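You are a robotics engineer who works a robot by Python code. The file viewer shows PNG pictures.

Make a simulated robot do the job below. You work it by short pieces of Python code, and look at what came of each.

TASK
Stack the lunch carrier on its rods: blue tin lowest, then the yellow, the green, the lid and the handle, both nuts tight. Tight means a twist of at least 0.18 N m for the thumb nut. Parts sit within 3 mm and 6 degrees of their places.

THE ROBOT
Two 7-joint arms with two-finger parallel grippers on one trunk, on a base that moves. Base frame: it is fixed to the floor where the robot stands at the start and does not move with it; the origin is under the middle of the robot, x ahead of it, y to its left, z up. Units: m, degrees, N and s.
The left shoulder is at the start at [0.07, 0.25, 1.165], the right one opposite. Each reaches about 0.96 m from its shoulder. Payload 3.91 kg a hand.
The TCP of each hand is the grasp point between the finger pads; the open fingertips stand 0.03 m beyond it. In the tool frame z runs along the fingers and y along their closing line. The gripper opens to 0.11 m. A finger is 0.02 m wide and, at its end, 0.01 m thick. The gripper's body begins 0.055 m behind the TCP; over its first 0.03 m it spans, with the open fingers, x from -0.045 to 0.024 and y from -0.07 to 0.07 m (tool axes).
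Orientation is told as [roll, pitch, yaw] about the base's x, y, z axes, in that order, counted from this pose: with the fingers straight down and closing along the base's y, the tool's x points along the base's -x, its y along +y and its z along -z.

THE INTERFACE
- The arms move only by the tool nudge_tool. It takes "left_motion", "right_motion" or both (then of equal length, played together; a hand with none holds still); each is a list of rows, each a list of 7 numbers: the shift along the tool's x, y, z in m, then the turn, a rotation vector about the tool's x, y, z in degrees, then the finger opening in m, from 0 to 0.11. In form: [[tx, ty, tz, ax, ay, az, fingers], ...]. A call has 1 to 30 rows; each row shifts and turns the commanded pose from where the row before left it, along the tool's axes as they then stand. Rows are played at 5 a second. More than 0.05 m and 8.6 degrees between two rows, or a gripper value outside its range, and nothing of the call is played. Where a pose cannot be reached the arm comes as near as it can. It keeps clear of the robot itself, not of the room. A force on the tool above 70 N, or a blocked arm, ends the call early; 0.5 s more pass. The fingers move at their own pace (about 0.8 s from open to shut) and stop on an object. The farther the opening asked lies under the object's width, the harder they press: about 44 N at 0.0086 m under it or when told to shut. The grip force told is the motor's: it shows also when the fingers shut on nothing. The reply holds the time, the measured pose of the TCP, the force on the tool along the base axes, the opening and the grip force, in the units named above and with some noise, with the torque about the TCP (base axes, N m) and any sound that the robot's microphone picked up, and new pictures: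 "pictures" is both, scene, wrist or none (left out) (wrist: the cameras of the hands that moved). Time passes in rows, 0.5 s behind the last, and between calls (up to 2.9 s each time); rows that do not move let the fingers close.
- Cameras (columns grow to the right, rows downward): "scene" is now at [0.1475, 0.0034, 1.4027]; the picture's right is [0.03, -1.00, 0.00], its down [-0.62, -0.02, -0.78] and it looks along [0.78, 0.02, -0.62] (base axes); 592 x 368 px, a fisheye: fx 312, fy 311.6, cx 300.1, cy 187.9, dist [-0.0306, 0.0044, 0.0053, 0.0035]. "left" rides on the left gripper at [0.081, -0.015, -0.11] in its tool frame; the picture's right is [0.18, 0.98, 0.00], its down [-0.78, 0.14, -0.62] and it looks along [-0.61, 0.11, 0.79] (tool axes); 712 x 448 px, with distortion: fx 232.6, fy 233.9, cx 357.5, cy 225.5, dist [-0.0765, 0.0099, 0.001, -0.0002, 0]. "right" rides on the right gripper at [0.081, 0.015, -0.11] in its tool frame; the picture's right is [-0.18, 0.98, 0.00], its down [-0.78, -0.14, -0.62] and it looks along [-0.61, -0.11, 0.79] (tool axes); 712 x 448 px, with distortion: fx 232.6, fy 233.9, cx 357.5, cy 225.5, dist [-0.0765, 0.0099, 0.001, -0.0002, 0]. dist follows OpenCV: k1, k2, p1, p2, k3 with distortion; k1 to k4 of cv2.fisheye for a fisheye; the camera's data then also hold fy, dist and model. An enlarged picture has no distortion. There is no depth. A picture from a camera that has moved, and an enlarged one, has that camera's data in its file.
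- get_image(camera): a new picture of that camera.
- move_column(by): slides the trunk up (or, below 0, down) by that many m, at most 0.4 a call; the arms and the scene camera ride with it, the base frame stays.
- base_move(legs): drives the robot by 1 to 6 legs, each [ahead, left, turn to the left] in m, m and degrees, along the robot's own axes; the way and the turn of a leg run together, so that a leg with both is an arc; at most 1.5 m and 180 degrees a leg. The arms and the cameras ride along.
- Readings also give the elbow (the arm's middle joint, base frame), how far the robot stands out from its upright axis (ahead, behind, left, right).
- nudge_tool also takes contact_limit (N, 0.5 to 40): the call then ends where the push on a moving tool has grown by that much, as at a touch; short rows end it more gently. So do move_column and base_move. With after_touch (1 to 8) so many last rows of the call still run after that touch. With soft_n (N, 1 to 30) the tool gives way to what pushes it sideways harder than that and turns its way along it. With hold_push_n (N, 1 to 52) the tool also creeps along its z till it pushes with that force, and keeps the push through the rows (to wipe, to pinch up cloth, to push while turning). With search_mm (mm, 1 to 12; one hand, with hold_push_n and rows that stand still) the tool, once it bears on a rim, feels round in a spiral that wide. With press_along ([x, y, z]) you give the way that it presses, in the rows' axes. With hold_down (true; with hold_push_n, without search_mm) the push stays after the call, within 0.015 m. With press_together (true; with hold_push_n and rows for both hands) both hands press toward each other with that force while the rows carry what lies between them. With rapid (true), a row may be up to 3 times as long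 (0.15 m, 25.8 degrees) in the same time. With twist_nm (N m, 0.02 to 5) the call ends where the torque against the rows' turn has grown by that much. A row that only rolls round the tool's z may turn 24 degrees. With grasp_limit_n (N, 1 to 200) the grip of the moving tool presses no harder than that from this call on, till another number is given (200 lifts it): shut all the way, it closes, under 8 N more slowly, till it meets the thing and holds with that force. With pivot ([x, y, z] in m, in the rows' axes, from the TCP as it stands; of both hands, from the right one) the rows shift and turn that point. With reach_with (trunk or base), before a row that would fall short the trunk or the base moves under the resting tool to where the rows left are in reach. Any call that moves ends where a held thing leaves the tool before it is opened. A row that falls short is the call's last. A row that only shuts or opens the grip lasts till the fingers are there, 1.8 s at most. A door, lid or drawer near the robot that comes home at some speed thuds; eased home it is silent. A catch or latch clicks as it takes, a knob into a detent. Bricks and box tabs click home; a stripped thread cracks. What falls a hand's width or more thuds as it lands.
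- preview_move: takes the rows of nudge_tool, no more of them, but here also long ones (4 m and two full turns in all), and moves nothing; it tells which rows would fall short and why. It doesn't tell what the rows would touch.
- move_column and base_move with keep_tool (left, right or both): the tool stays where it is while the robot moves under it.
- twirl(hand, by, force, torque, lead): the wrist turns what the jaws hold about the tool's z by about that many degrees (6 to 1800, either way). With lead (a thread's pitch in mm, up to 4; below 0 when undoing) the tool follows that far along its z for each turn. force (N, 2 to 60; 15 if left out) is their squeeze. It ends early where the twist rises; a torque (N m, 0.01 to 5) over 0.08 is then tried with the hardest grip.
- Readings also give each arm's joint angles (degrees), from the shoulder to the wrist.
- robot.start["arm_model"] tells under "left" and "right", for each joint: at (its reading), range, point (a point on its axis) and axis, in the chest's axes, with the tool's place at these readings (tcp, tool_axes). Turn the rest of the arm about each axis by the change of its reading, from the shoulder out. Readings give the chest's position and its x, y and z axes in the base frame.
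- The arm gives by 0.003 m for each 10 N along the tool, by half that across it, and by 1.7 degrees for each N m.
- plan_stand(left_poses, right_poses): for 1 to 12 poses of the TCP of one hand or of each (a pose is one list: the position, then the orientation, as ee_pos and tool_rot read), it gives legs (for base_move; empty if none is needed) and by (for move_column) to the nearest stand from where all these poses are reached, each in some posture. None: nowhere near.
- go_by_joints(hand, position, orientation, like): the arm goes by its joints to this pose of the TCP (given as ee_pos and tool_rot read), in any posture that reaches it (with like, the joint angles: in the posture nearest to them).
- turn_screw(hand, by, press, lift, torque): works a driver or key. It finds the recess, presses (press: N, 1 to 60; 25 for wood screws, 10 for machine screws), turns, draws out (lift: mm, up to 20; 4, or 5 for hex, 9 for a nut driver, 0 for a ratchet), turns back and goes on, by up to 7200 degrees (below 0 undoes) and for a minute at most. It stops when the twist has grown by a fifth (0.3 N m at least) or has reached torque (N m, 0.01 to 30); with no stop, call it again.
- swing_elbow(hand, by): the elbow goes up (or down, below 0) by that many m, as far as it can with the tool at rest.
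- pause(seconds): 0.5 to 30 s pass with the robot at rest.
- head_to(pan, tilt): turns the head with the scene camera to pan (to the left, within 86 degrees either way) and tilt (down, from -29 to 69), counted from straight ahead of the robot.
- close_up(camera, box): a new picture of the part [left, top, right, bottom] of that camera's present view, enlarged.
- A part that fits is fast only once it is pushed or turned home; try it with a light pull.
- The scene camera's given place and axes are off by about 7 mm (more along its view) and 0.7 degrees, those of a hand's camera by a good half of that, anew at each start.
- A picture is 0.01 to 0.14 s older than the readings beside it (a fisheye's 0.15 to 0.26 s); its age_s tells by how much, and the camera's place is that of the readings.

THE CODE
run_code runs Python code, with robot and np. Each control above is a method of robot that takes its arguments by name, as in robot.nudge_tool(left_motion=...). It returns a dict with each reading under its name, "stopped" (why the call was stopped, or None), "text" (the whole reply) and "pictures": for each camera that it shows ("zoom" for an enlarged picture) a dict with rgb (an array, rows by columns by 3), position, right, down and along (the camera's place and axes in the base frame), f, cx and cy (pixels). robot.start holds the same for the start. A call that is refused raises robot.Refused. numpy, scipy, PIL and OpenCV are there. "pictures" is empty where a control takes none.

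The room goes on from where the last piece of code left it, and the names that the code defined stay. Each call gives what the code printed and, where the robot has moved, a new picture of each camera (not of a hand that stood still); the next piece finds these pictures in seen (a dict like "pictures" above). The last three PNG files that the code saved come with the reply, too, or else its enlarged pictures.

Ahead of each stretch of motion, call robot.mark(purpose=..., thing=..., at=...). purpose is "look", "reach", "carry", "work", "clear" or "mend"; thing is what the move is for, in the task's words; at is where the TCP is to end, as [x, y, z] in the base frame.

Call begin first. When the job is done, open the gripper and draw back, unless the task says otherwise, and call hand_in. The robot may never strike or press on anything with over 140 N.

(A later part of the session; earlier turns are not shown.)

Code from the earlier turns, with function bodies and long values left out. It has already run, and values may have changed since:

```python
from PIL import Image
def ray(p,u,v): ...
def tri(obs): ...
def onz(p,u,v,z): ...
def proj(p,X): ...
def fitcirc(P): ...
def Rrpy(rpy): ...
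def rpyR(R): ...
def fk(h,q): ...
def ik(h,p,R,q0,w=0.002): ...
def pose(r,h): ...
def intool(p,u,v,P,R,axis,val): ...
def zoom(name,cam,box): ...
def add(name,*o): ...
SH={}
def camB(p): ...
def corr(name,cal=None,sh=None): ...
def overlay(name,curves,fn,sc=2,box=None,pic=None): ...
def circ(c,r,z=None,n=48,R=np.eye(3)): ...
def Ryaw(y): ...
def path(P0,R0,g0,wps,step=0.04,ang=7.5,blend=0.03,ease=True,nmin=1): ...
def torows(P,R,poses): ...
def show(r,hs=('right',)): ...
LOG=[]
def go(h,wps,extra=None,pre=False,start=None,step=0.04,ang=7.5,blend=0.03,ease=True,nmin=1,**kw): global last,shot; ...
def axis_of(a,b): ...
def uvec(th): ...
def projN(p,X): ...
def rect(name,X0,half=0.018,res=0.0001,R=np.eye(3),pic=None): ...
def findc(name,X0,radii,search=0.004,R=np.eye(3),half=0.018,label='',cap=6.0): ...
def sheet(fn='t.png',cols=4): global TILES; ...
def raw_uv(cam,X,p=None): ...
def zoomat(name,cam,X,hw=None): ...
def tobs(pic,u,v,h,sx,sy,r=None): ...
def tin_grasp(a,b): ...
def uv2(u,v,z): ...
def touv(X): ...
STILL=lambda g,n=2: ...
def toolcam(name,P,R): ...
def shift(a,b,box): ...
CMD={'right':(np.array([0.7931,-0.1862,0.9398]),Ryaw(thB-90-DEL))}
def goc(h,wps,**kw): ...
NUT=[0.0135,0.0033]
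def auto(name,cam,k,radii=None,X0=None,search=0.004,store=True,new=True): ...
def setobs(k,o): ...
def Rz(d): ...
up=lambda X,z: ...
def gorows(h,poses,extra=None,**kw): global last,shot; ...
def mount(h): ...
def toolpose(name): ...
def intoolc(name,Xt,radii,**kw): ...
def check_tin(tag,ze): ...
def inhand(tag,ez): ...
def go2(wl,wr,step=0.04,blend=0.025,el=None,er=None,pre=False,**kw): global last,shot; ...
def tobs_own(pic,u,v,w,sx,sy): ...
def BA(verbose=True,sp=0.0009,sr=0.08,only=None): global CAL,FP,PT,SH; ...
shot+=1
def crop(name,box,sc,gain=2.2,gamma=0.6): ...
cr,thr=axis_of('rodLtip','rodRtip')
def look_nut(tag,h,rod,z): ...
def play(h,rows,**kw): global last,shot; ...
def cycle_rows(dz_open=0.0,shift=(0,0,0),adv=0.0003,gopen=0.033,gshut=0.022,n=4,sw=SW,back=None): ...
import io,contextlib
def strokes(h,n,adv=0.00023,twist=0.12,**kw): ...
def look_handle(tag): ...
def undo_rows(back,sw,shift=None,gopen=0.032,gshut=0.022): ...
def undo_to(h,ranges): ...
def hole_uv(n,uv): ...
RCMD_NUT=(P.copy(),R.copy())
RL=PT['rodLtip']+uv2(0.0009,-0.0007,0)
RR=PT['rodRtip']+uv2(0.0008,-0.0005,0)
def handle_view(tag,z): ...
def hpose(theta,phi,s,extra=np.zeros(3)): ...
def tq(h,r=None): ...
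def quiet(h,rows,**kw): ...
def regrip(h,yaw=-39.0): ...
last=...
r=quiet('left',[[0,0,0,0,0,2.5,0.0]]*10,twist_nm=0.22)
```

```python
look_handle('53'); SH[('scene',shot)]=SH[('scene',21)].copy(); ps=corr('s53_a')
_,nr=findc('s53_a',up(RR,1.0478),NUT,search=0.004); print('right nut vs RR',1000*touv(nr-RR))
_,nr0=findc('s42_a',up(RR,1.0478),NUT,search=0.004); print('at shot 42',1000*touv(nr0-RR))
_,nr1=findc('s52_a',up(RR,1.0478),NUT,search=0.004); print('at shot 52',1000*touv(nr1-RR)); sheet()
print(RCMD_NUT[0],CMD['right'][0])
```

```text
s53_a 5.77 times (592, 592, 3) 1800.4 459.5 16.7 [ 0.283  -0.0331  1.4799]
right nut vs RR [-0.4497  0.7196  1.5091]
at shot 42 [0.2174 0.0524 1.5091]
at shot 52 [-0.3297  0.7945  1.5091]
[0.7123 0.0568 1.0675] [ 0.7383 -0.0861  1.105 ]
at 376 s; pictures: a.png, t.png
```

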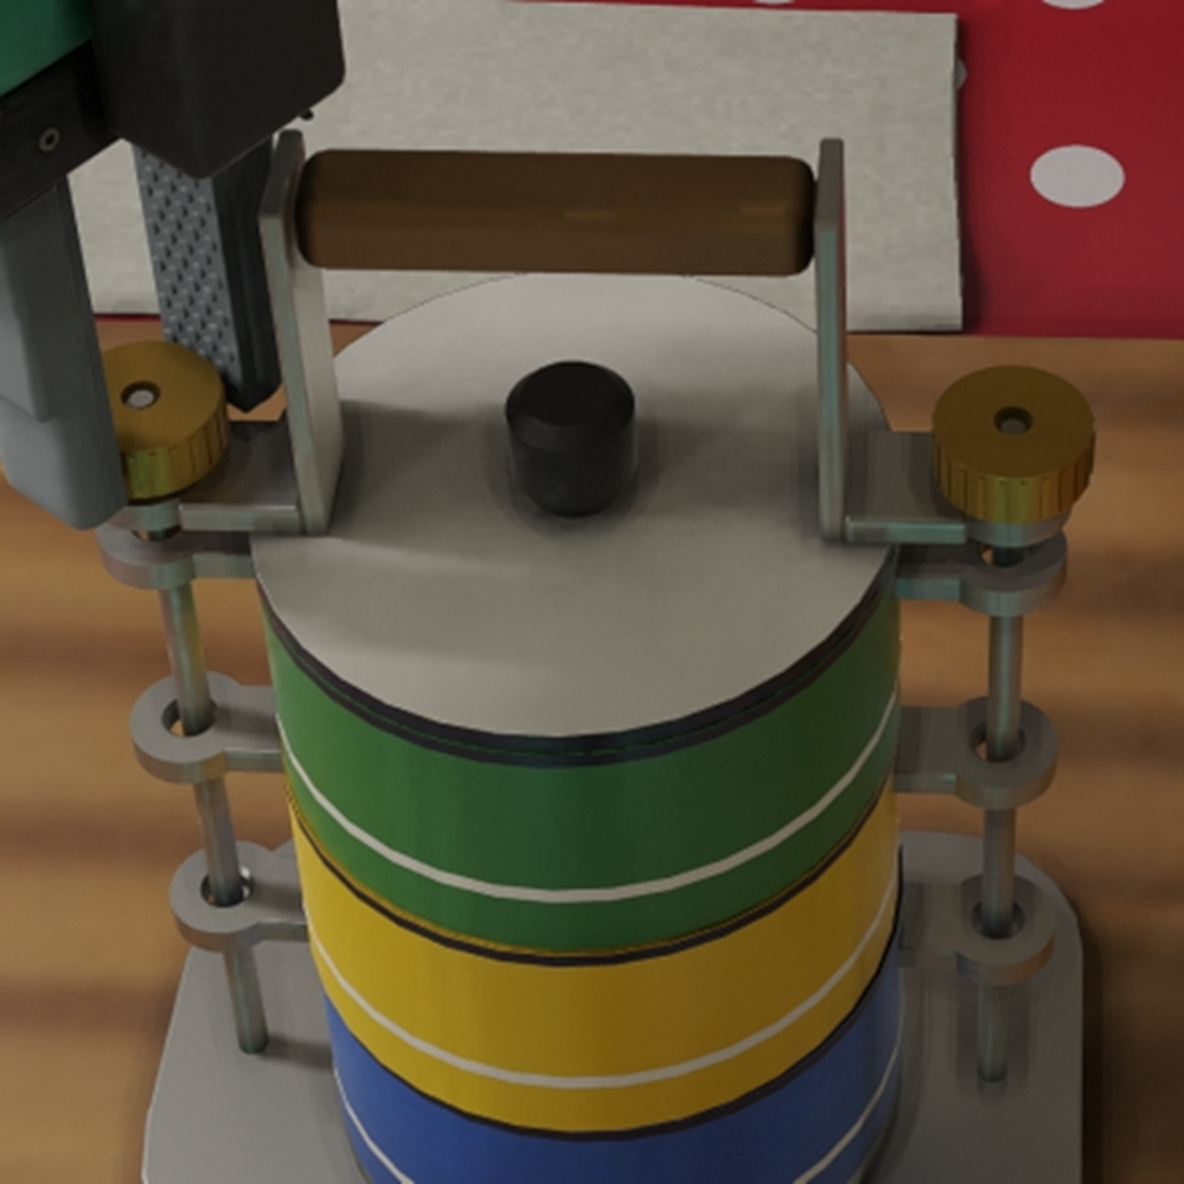

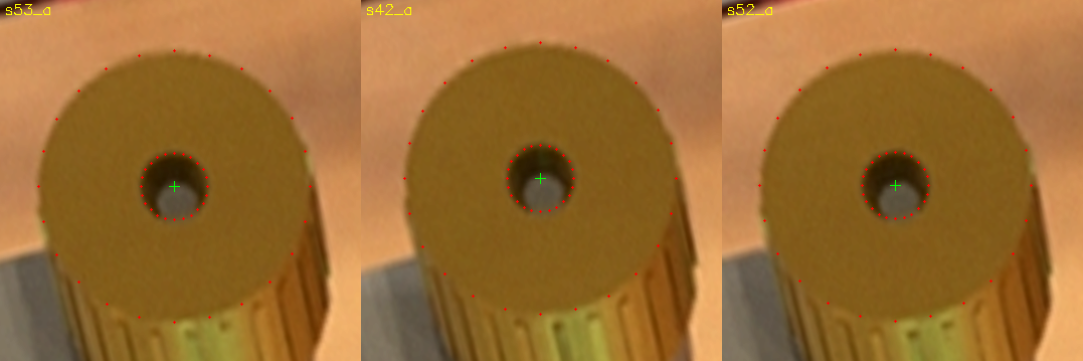

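```python
LCMD_NUT=(CMD['left'][0].copy(),CMD['left'][1].copy()); P,R=CMD['left']; print(P)
robot.mark(purpose='clear',thing='thumb nut',at=(up(P,1.10)+uv2(0,0.085,0)).tolist())
ps=[(P,R,0.036)]+path(P,R,0.036,[(up(P,1.092),None),(up(P,1.10)+uv2(0,0.085,0),Ryaw(thr-100),0.04)],step=0.03,blend=0.008)
gorows('left',ps)
GR2=np.array([0.7120,0.0575,1.0675])
robot.mark(purpose='reach',thing='thumb nut',at=GR2.tolist())
goc('right',[(up(GR2,1.098)+uv2(0,-0.012,0),Ryaw(thr-52),0.038),(up(GR2,1.092),None),(up(GR2,1.088),None)],step=0.025,blend=0.008,extra=STILL(0.038,1))
zoomat('r55_n','right',up(RR,1.05),42); P,R=toolpose('r55_n'); print(P); n2=intoolc('r55_n',[0,0,P[2]-0.0015-1.0478],NUT); print('nut in tool',n2); sheet()
Image.fromarray(crop('r55_n',[0,0,712,449],2,1.3,0.7)).save('a.png')
```

```text
[0.6804 0.2041 1.0675]
stopped: None clock 377.9
left [0.6622, 0.2879, 1.1001] [0.1, 0.0, -87.4] F [0.6, 0.5, 0.4] T [0.0, 0.01, 0.02] w 0.0409 0.0 q [91.9, 45.9, -85.4, 101.9, 92.3, -95.4, -44.4] el [0.373, 0.5217, 1.2577]
  > left joints allow a turn about the tool's z of: [120.0, -210.0]
err mm [0.9208 0.9785 0.1   ] deg [ 0.0044 -0.0999  0.1754]
stopped: None clock 380.7
right [0.7128, 0.0583, 1.0885] [-0.1, 0.1, -39.4] F [0.1, 0.8, -0.1] T [0.03, 0.03, -0.03] w 0.0378 0.0 q [90.6, 17.7, -85.3, 90.8, -89.5, 94.8, -54.3] el [0.6627, -0.3092, 1.2491]
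  > right joints allow a turn about the tool's z of: [230.0, -110.0]
err mm [0.8 0.8 0.5] deg [-0.0136  0.1408  0.1755]
[0.7115 0.0597 1.088 ]
nut in tool [0.0014 0.0003 0.0387]
at 381 s; pictures: scene, right, left, t.png, a.png
```

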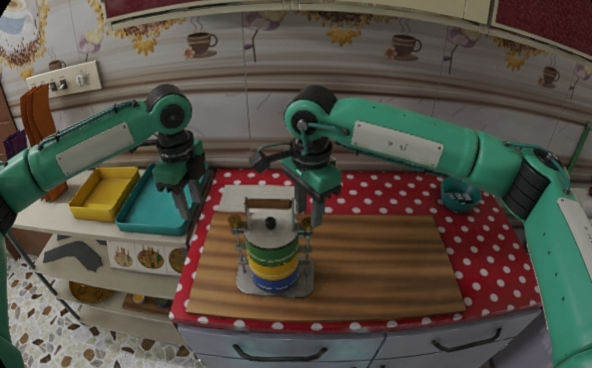

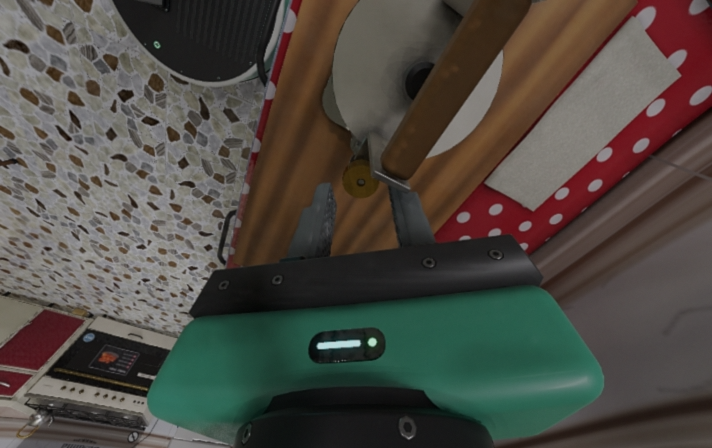

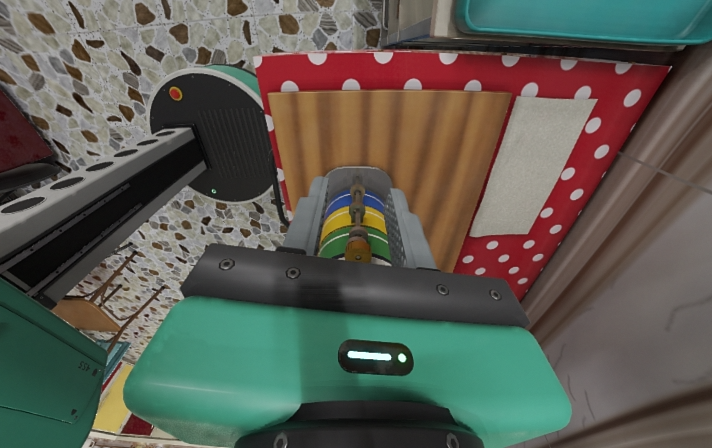

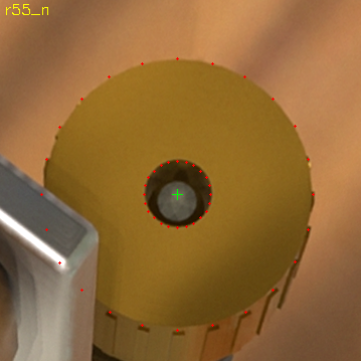

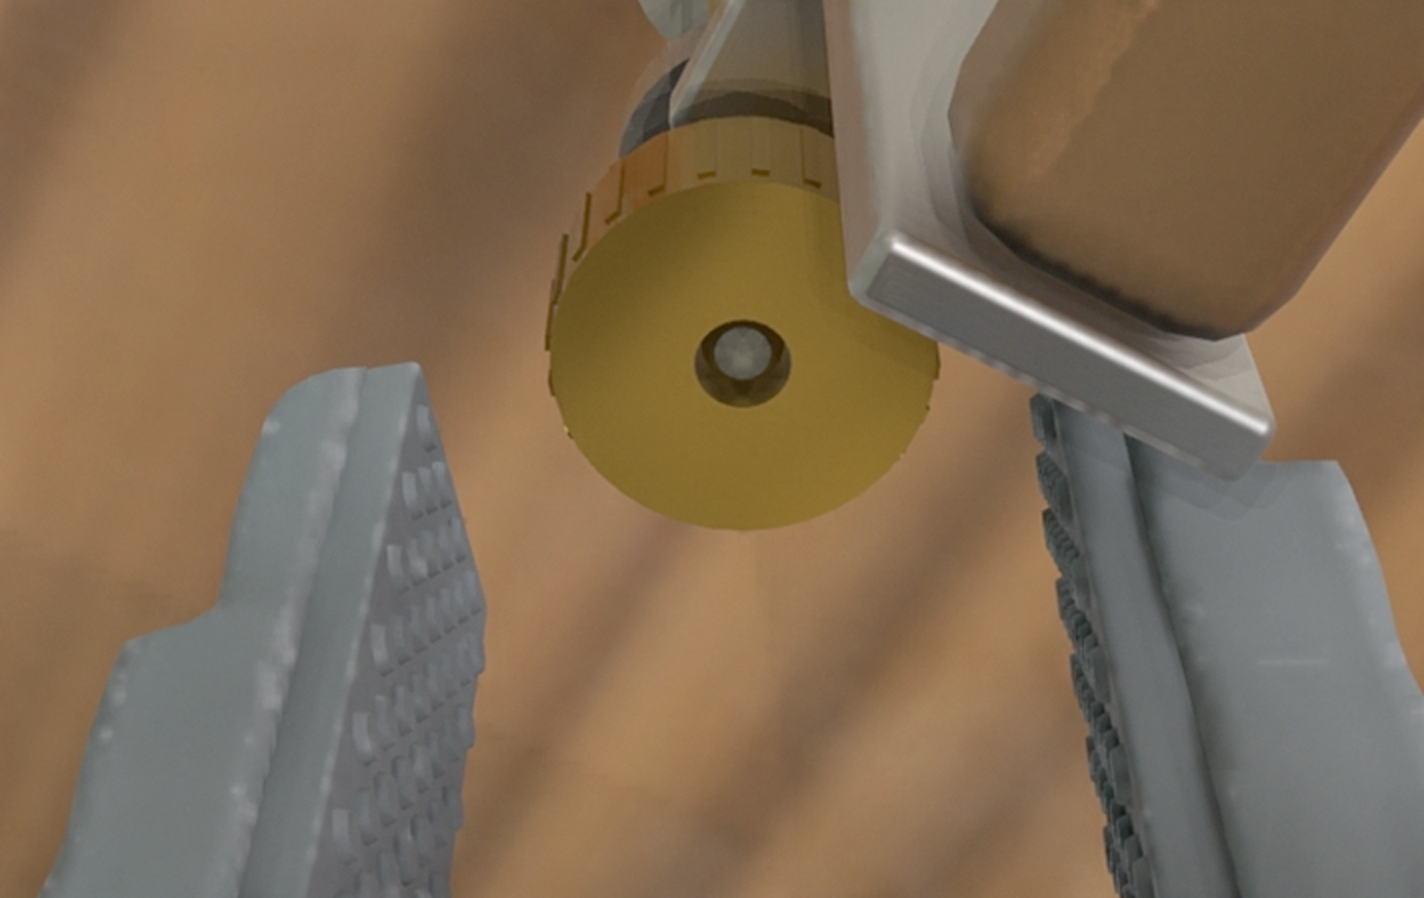

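```python
import inspect
robot.mark(purpose='reach',thing='right thumb nut',at=[0.7117,0.0578,1.0675])
P,R=CMD['right']
G3=np.array([0.712,0.0575,1.0675])+R@np.array([0.0005,0,0])
r=goc('right',[(G3,None,0.035)],step=0.012,extra=STILL(0.0,2),contact_limit=12)
tq('right')
print(r['right_ee_pos'],r['right_gripper_width'],r['right_finger_force'],r['stopped'])
```

```text
stopped: None clock 382.8
right [0.7133, 0.0591, 1.0682] [0.0, 0.0, -39.4] F [0.1, -0.8, 0.2] T [0.02, 0.05, 0.01] w 0.0258 44.3 q [89.0, 17.8, -86.3, 91.0, -91.1, 93.3, -54.3] el [0.6626, -0.3102, 1.2379]
  > left_mean force: [-0.16, -0.19, 0.14]
  > right_mean force: [-0.54, -1.09, -0.24]
  > right joints allow a turn about the tool's z of: [220.0, -110.0]
err mm [1.6854 1.2815 0.7   ] deg [-0.      0.      0.1754]
382.8 yaw [0.0, 0.0, -39.4] T [0.02, 0.05, 0.01] F [0.1, -0.8, 0.2] w 0.0258 None []
[0.7133, 0.0591, 1.0682] 0.0258 44.3 None
at 383 s; pictures: scene, right
```

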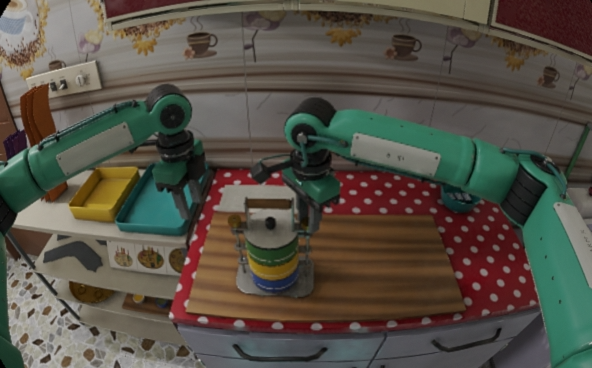

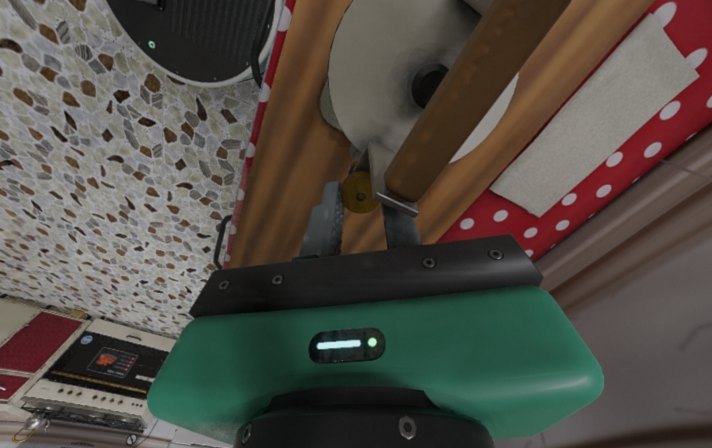

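```python
robot.mark(purpose='work',thing='right thumb nut',at=[0.7117,0.0578,1.0675])
r=quiet('right',[[0,0,0,0,0,7.6,0.0]]*10,twist_nm=0.2)
```

```text
385.2 yaw [0.0, 0.0, -115.8] T [0.05, -0.04, 0.08] F [-1.1, 0.5, -0.4] w 0.0258 None []
at 385 s; pictures: scene, right
```

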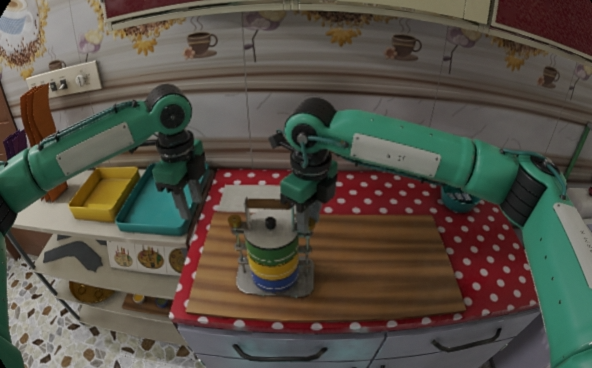

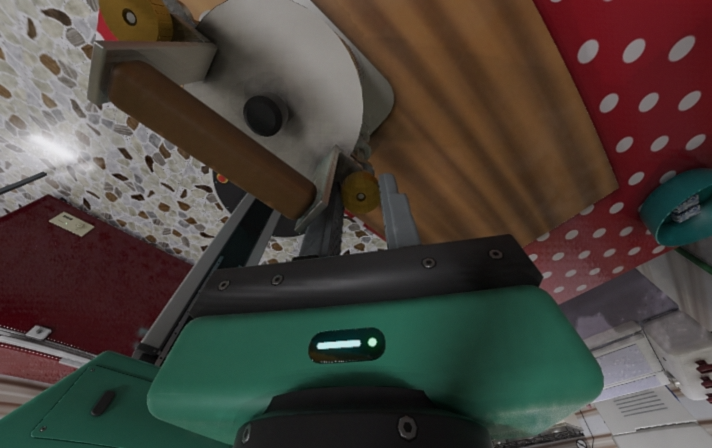

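```python
r=quiet('right',regrip('right')+[[0,0,0,0,0,5.2,0.0]]*7,twist_nm=0.25)
```

```text
389.2 yaw [0.3, 0.0, -75.3] T [0.02, -0.01, 0.14] F [-0.8, 0.5, 0.2] w 0.025 None []
at 389 s; pictures: scene, right
```

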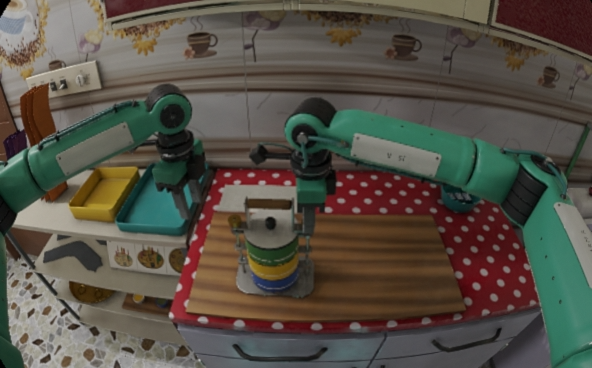

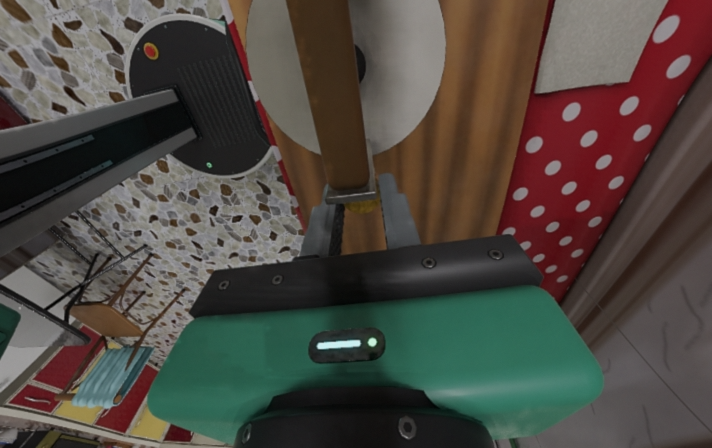

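```python
r=quiet('right',[[0,0,0,0,0,5.0,0.0]]*8,twist_nm=0.22)
```

```text
391.1 yaw [0.3, 0.1, -115.0] T [0.03, -0.01, 0.15] F [-0.3, 0.0, 0.2] w 0.025 None []
at 391 s; pictures: scene, right
```

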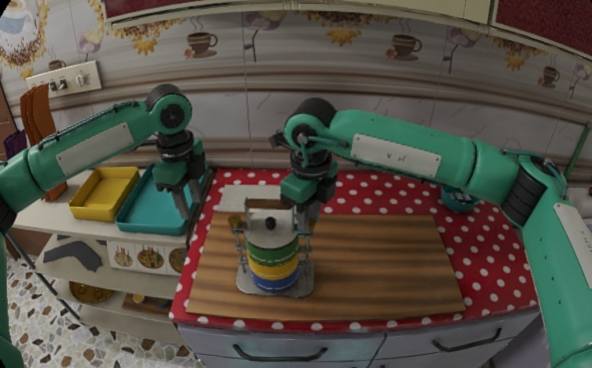

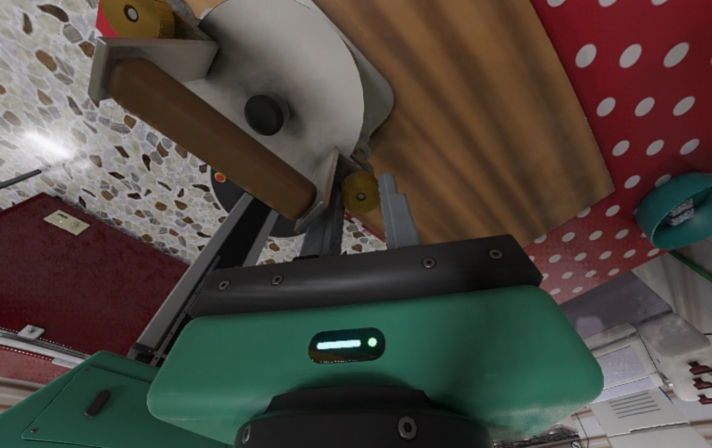

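```python
look_handle('t1')
z=robot.close_up(camera='right',box=[300,140,420,240])
Image.fromarray(z['pictures']['zoom']['rgb']).save('b.png')
z=robot.close_up(camera='right',box=[80,0,230,110])
Image.fromarray(z['pictures']['zoom']['rgb']).save('c.png')
print(z['right_wrist_torque'] if 'right_wrist_torque' in z else z['text'][:300])
```

```text
st1_a 5.77 times (592, 592, 3) 1800.4 459.5 16.7 [ 0.2829 -0.0317  1.4817]
3.14 times; it has an f, cx and cy of its own
at 391 s; pictures: a.png, b.png, c.png
```

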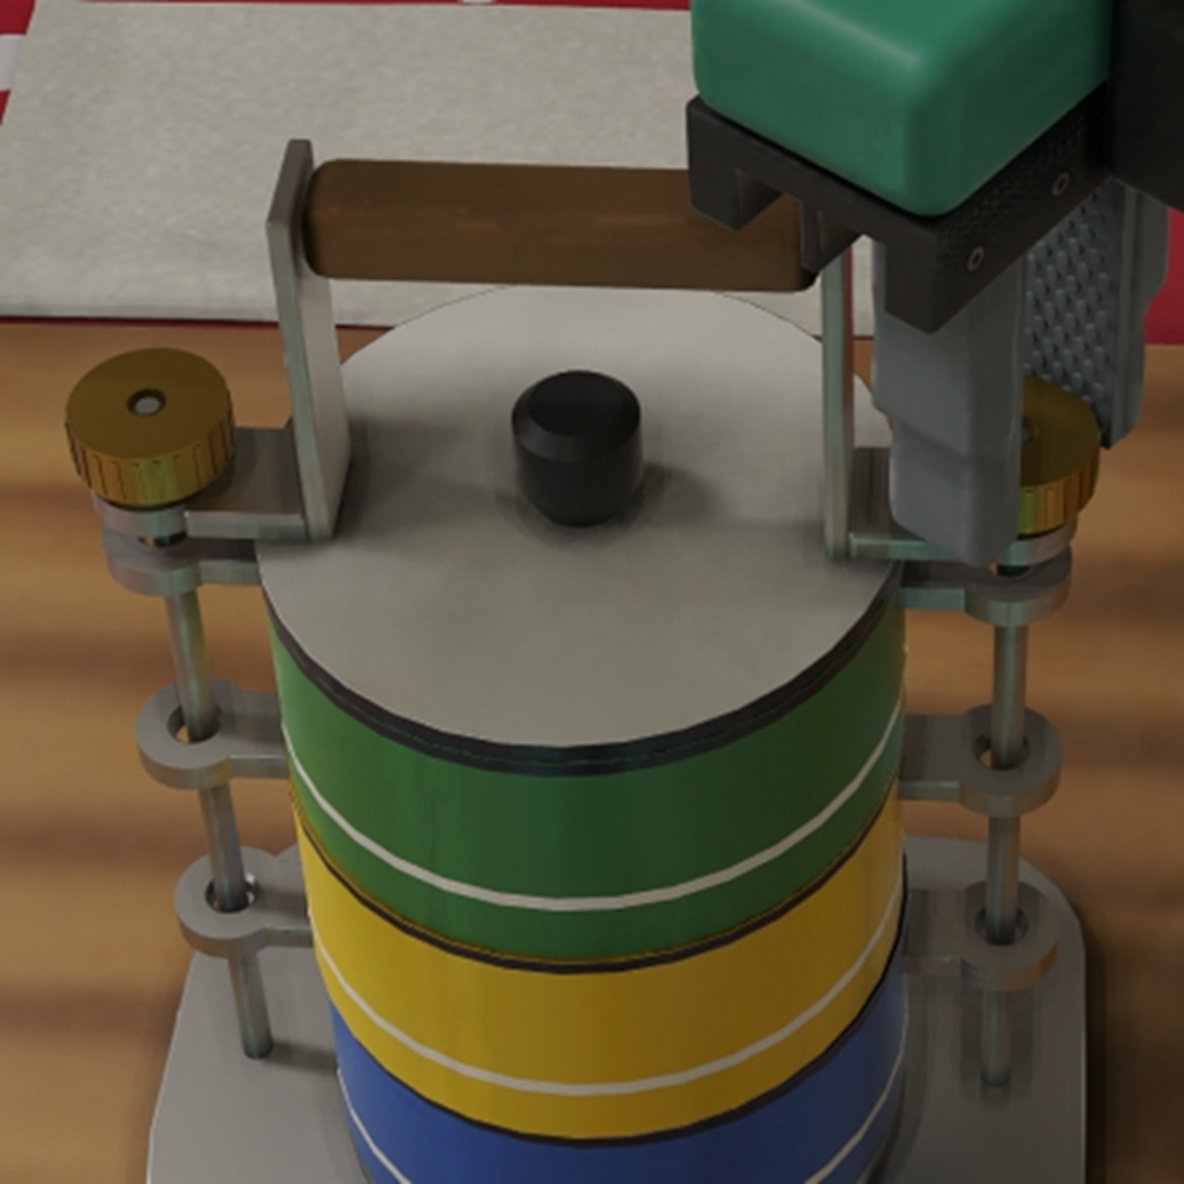

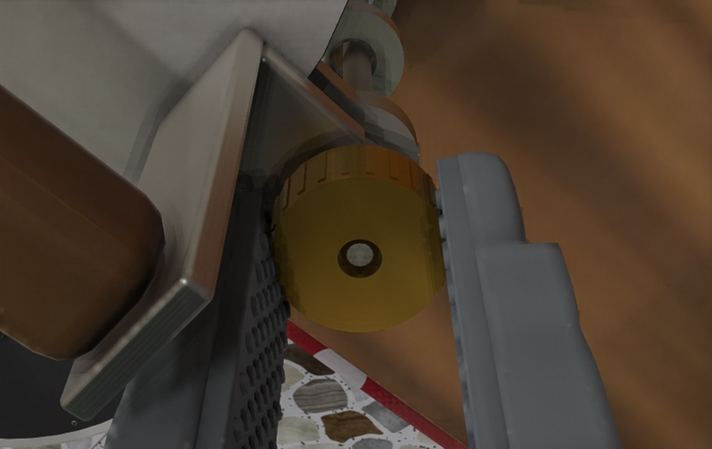

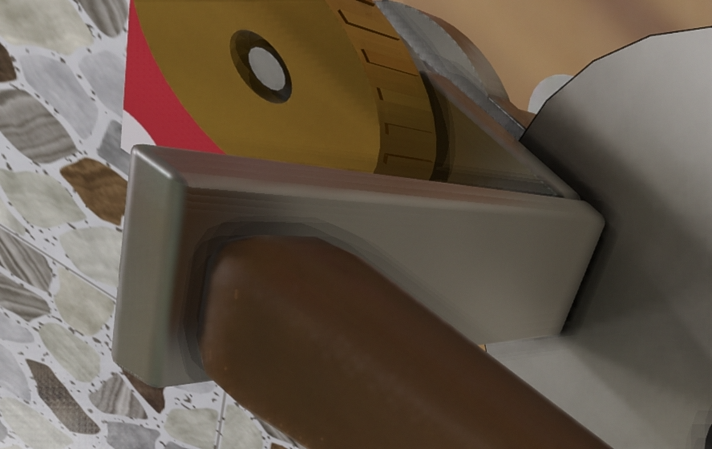

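```python
r=quiet('right',regrip('right')+[[0,0,0,0,0,5.2,0.0]]*7,twist_nm=0.27)
```

```text
395.1 yaw [0.1, 0.2, -75.0] T [0.04, -0.08, 0.31] F [-1.3, 0.2, 0.1] w 0.0254 None []
at 395 s; pictures: scene, right
```

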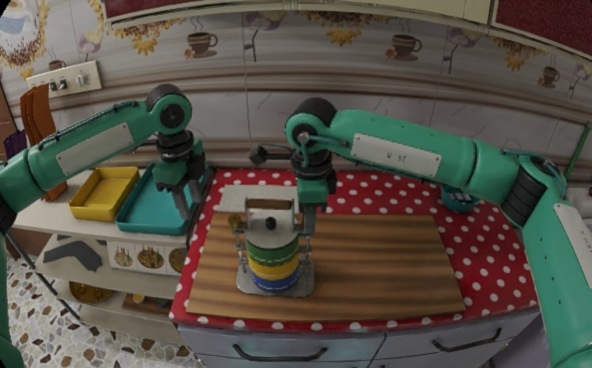

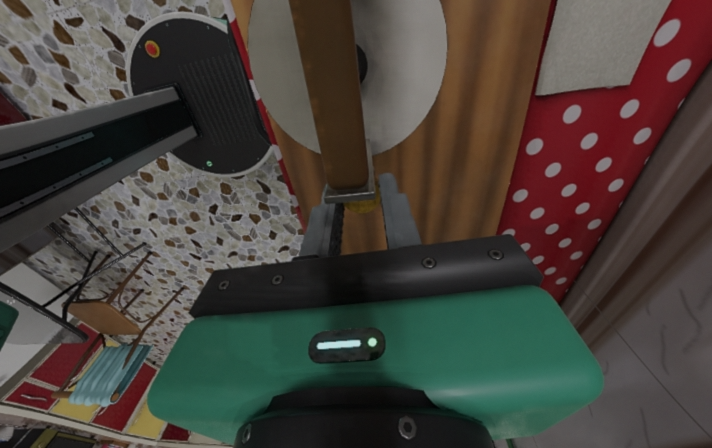

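```python
r=quiet('right',[[0,0,0,0,0,2.5,0.0]]*5,twist_nm=0.25)
```

```text
396.4 yaw [0.0, 0.2, -87.3] T [0.03, -0.05, 0.3] F [-0.5, -0.3, -0.5] w 0.0254 None []
at 396 s; pictures: scene, right
```

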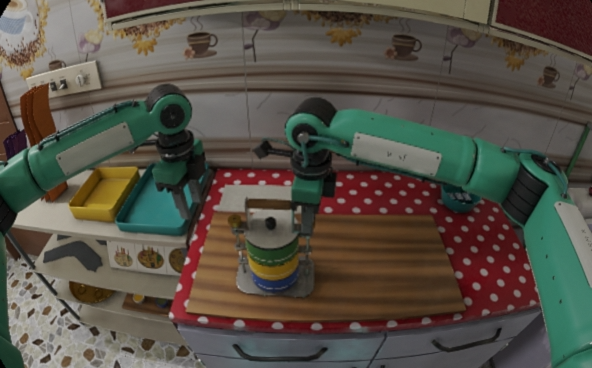

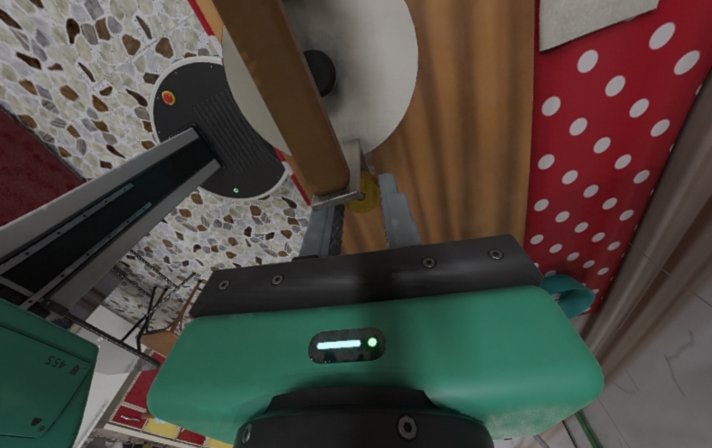

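```python
print(CMD['left'][0],rpyR(CMD['left'][1]),CMD['right'][0],rpyR(CMD['right'][1]),LCMD_NUT, touv(CMD['right'][0]),touv(CMD['left'][0]),uv2(0.70,-0.25,1.105))
for l in LOG[-6:]: print(l[0],l[1][0],l[1][2])
```

```text
[0.6613 0.2869 1.1   ] [  0.       0.     -87.5754] [0.7116 0.0578 1.0675] [  0.    0.  -87.9] (array([0.6804, 0.2041, 1.0675]), array([[ 0.4384,  0.8988, -0.0013],
       [ 0.8988, -0.4384, -0.0051],
       [-0.0051,  0.001 , -1.    ]])) [ 0.7064 -0.1037  1.0675] [0.7089 0.1308 1.1   ] [ 0.7383 -0.0861  1.105 ]
left [0.663  0.2697 0.8957] 0.04
left [0.6817 0.2024 1.108 ] 0.0
left [0.6812 0.2021 1.0664] 0.0
left [0.6613 0.2869 1.1   ] 0.04000000000000026
right [0.712  0.0575 1.088 ] 0.037999999999999305
right [0.7116 0.0578 1.0675] 0.035
at 396 s; pictures: none, as the robot has not moved
```

```python
ER=uv2(0.69,-0.26,1.108)
robot.mark(purpose='clear',thing='right thumb nut',at=[float(x) for x in ER])
P,R=CMD['right']
poses=[(P,R,0.037)]+path(P,R,0.037,[(up(P,1.100),None,0.038),(ER,None,0.05)],step=0.035,blend=0.012)
r=gorows('right',poses)
if r['stopped'] is None:
    PL=LCMD_NUT[0]
    robot.mark(purpose='reach',thing='left thumb nut',at=[float(x) for x in PL])
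    r=goc('left',[(up(PL,1.092),Ryaw(thr-88),0.038)],step=0.03)
    look_nut('chk','left',RL,1.0466)
```

```text
stopped: None clock 399.7
right [0.7324, -0.0949, 1.1081] [0.0, 0.3, -87.9] F [0.6, 0.4, 0.0] T [0.02, 0.0, -0.02] w 0.0496 0.0 q [91.1, 39.0, -82.9, 103.9, -87.4, 96.9, -13.9] el [0.6316, -0.4528, 1.2531]
  > right joints allow a turn about the tool's z of: [180.0, -150.0]
err mm [1.5974 3.22   0.1   ] deg [ 0.2998  0.011  -0.    ]
stopped: None clock 401.1
left [0.6816, 0.2043, 1.091] [-0.1, -0.2, -75.6] F [-0.1, 0.1, -0.5] T [0.0, -0.02, -0.05] w 0.0387 0.0 q [91.4, 35.8, -86.0, 99.9, 91.8, -94.2, -24.2] el [0.4294, 0.4779, 1.2531]
  > left joints allow a turn about the tool's z of: [140.0, -190.0]
err mm [ 1.2  0.2 -1. ] deg [-0.2186  0.0471 -0.0247]
tool [0.6809 0.203  1.0923] [ -0.007   -0.1498 -75.4567]
hand: nut-rod [-0.5097  0.015   0.3594] in tool [ 0.2008  0.3308 45.71  ]
scene: nut-rod [-0.0374  0.727   0.3594]
at 401 s; pictures: scene, right, left, t.png, a.png
```

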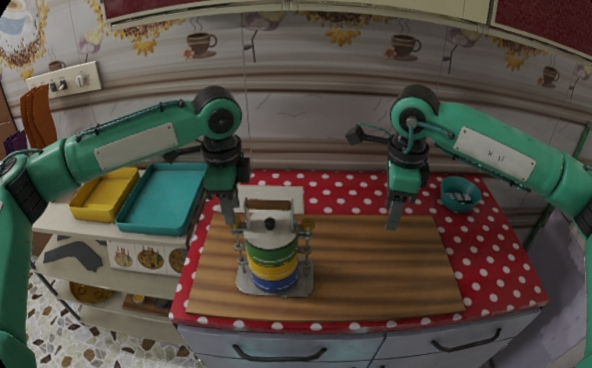

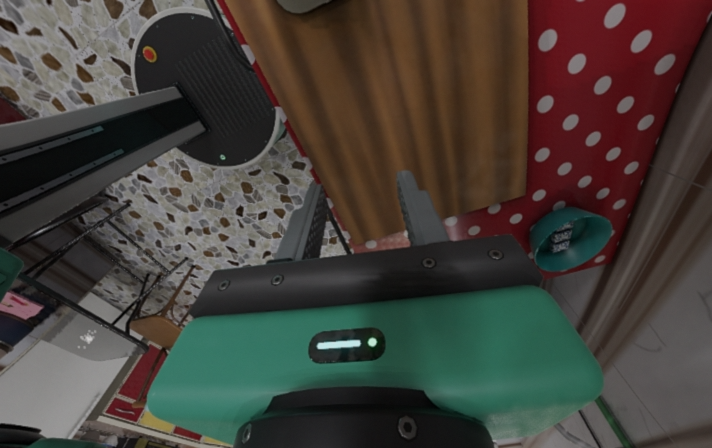

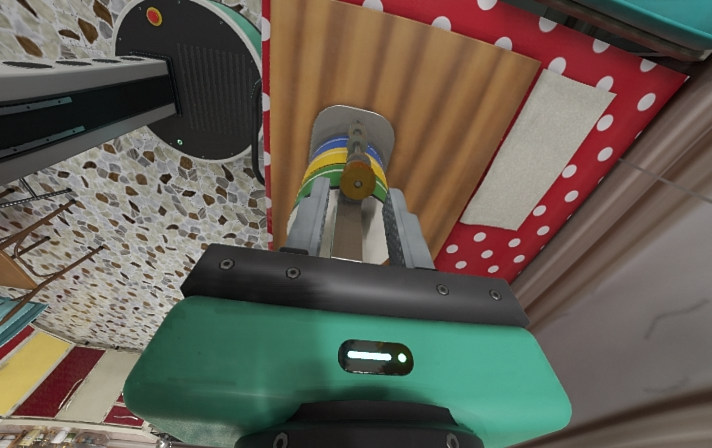

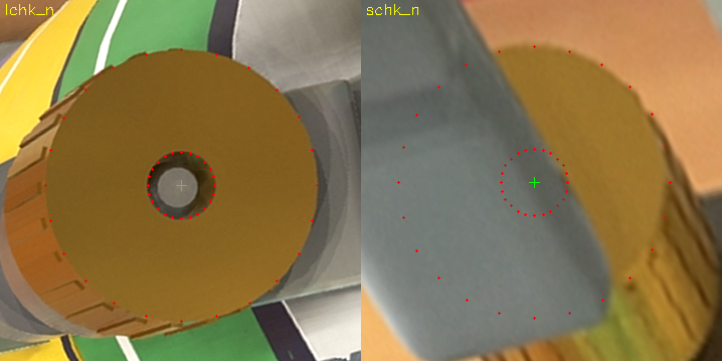

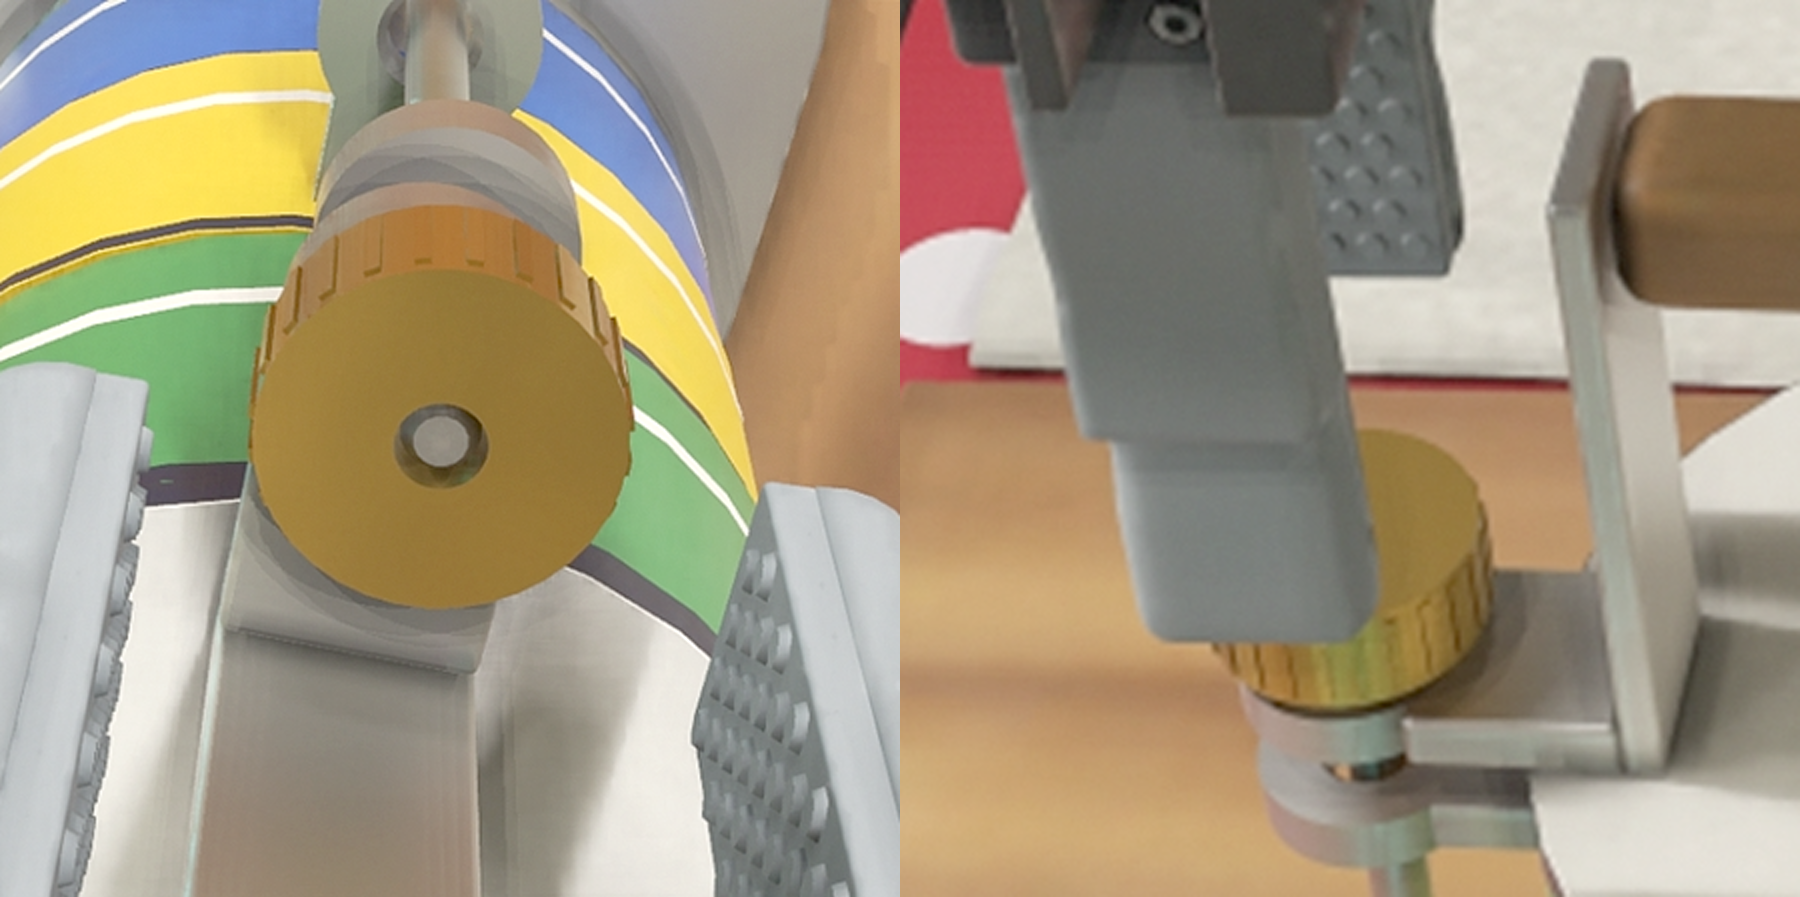

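```python
r=goc('left',[(up(PL,1.0675),None,0.035)],step=0.012,extra=STILL(0.0,2),contact_limit=12)
if r['stopped'] is None:
    robot.mark(purpose='work',thing='left thumb nut',at=[float(x) for x in PL])
    r=quiet('left',[[0,0,0,0,0,2.5,0.0]]*5,twist_nm=0.32)
```

```text
stopped: None clock 403.2
left [0.682, 0.2046, 1.0666] [0.0, -0.2, -75.6] F [-1.4, 0.4, 0.0] T [-0.1, -0.14, -0.02] w 0.0249 44.1 q [89.2, 35.9, -86.8, 100.2, 89.6, -92.4, -24.3] el [0.4261, 0.4787, 1.2404]
  > left_mean force: [-0.07, 0.08, 0.11]
  > right_mean force: [0.15, 0.03, 0.3]
  > left joints allow a turn about the tool's z of: [140.0, -190.0]
err mm [ 1.6  0.5 -0.9] deg [-0.1937 -0.0498 -0.0246]
404.0 yaw [0.0, -0.2, -76.9] T [0.02, 0.06, -0.26] F [0.1, -0.1, -0.2] w 0.0249 stopped in row 2 (left hand): the torque grew by the amount asked; the commanded pose is now the measured one []
at 404 s; pictures: scene, left
```

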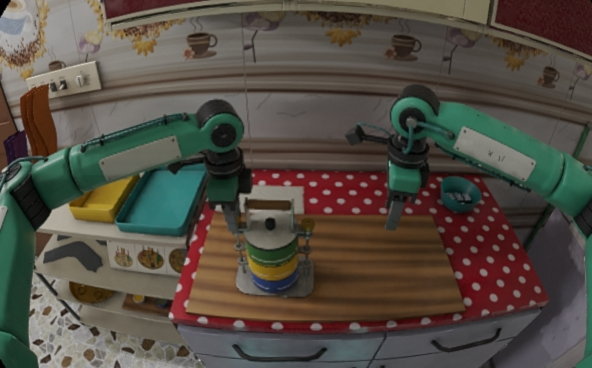

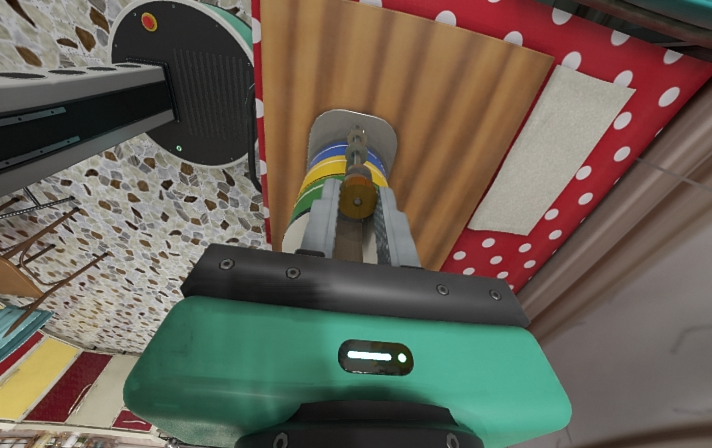

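```python
r=quiet('left',[[0,0,0,0,0,2.0,0.0]]*3,twist_nm=0.8)
```

```text
404.9 yaw [0.1, -0.3, -81.1] T [-0.05, 0.14, 0.49] F [-0.4, -1.2, 0.2] w 0.0249 None []
at 405 s; pictures: scene, left
```

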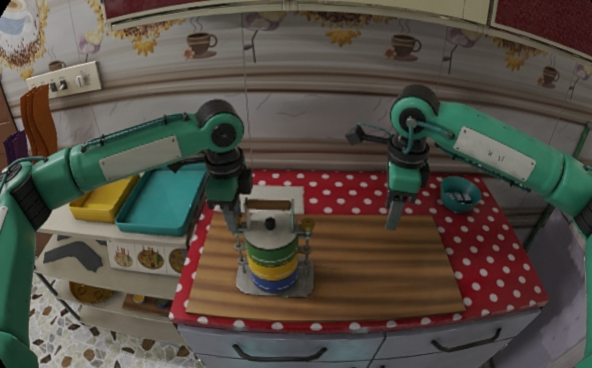

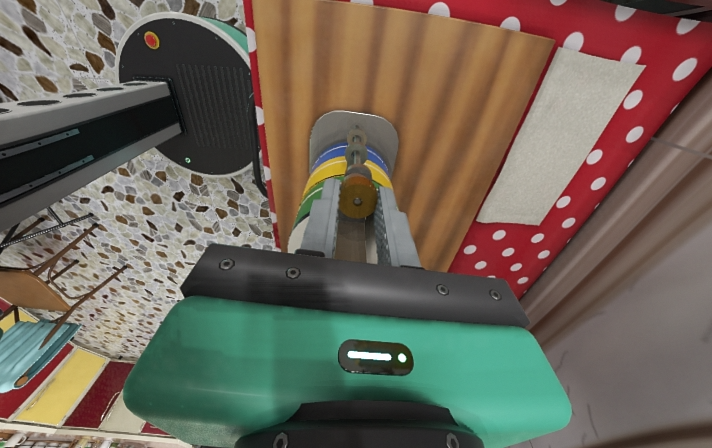

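```python
EL=uv2(0.69,0.19,1.12)
robot.mark(purpose='clear',thing='left thumb nut',at=[float(x) for x in EL])
P,R=CMD['left']
poses=[(P,R,0.038)]+path(P,R,0.038,[(up(P,1.102),None,0.04),(EL,None,0.05)],step=0.035,blend=0.012)
r=gorows('left',poses)
print(r['text'])
zoom('sfin_a','scene',[215,185,335,305]); SH[('scene',shot)]=SH[('scene',21)].copy(); overlay('sfin_a',[],'a.png',2)
```

```text
stopped: None clock 407.2
left [0.6265, 0.3397, 1.1192] [0.2, -0.5, -82.3] F [0.0, 0.9, 0.5] T [-0.01, 0.02, 0.0] w 0.05 0.1 q [91.1, 54.3, -81.9, 105.7, 93.1, -98.0, -43.7] el [0.3246, 0.5516, 1.2563]
  > left joints allow a turn about the tool's z of: [120.0, -210.0]
err mm [-3.0746 -0.6465 -0.8   ] deg [-0.2755 -0.2164  0.6011]
clock: 407.2
left_ee_pos: [0.6265, 0.3397, 1.1192]
left_tool_rot: [0.2, -0.5, -82.3]
left_wrist_force: [0.0, 0.9, 0.5]
left_wrist_torque: [-0.01, 0.02, 0.0]
left_gripper_width: 0.05
left_finger_force: 0.1
left_joint angles: [91.1, 54.3, -81.9, 105.7, 93.1, -98.0, -43.7]
left_elbow: [0.3246, 0.5516, 1.2563]
right_ee_pos: [0.732, -0.0967, 1.1093]
right_tool_rot: [0.0, 0.3, -88.0]
right_wrist_force: [0.4, -0.3, -0.8]
right_wrist_torque: [0.02, -0.03, 0.0]
right_gripper_width: 0.0496
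right_finger_force: 0.0
right_joint angles: [90.7, 39.0, -83.2, 103.9, -87.8, 96.5, -14.0]
right_elbow: [0.6313, -0.4547, 1.2559]
left joints allow a turn about the tool's z of: [120.0, -210.0]
trunk travel left (down, up): [-0.68, 0.26]
robot x, y, heading: [0.1386, -0.0681, 13.1]
stands out: [0.631, 0.29, 0.64, 0.559]
chest position: [0.1444, -0.0674, 1.2484]
chest axes: [[0.9742, 0.2257, -0.0041], [-0.2257, 0.9742, -0.0003], [0.004, 0.0012, 1.0]]
head pan, tilt: [1.6, 38.4]
sfin_a 4.54 times (592, 592, 3) 1417.2 421.8 13.1 [ 0.2829 -0.0327  1.4869]
at 407 s; pictures: scene, left, a.png
```

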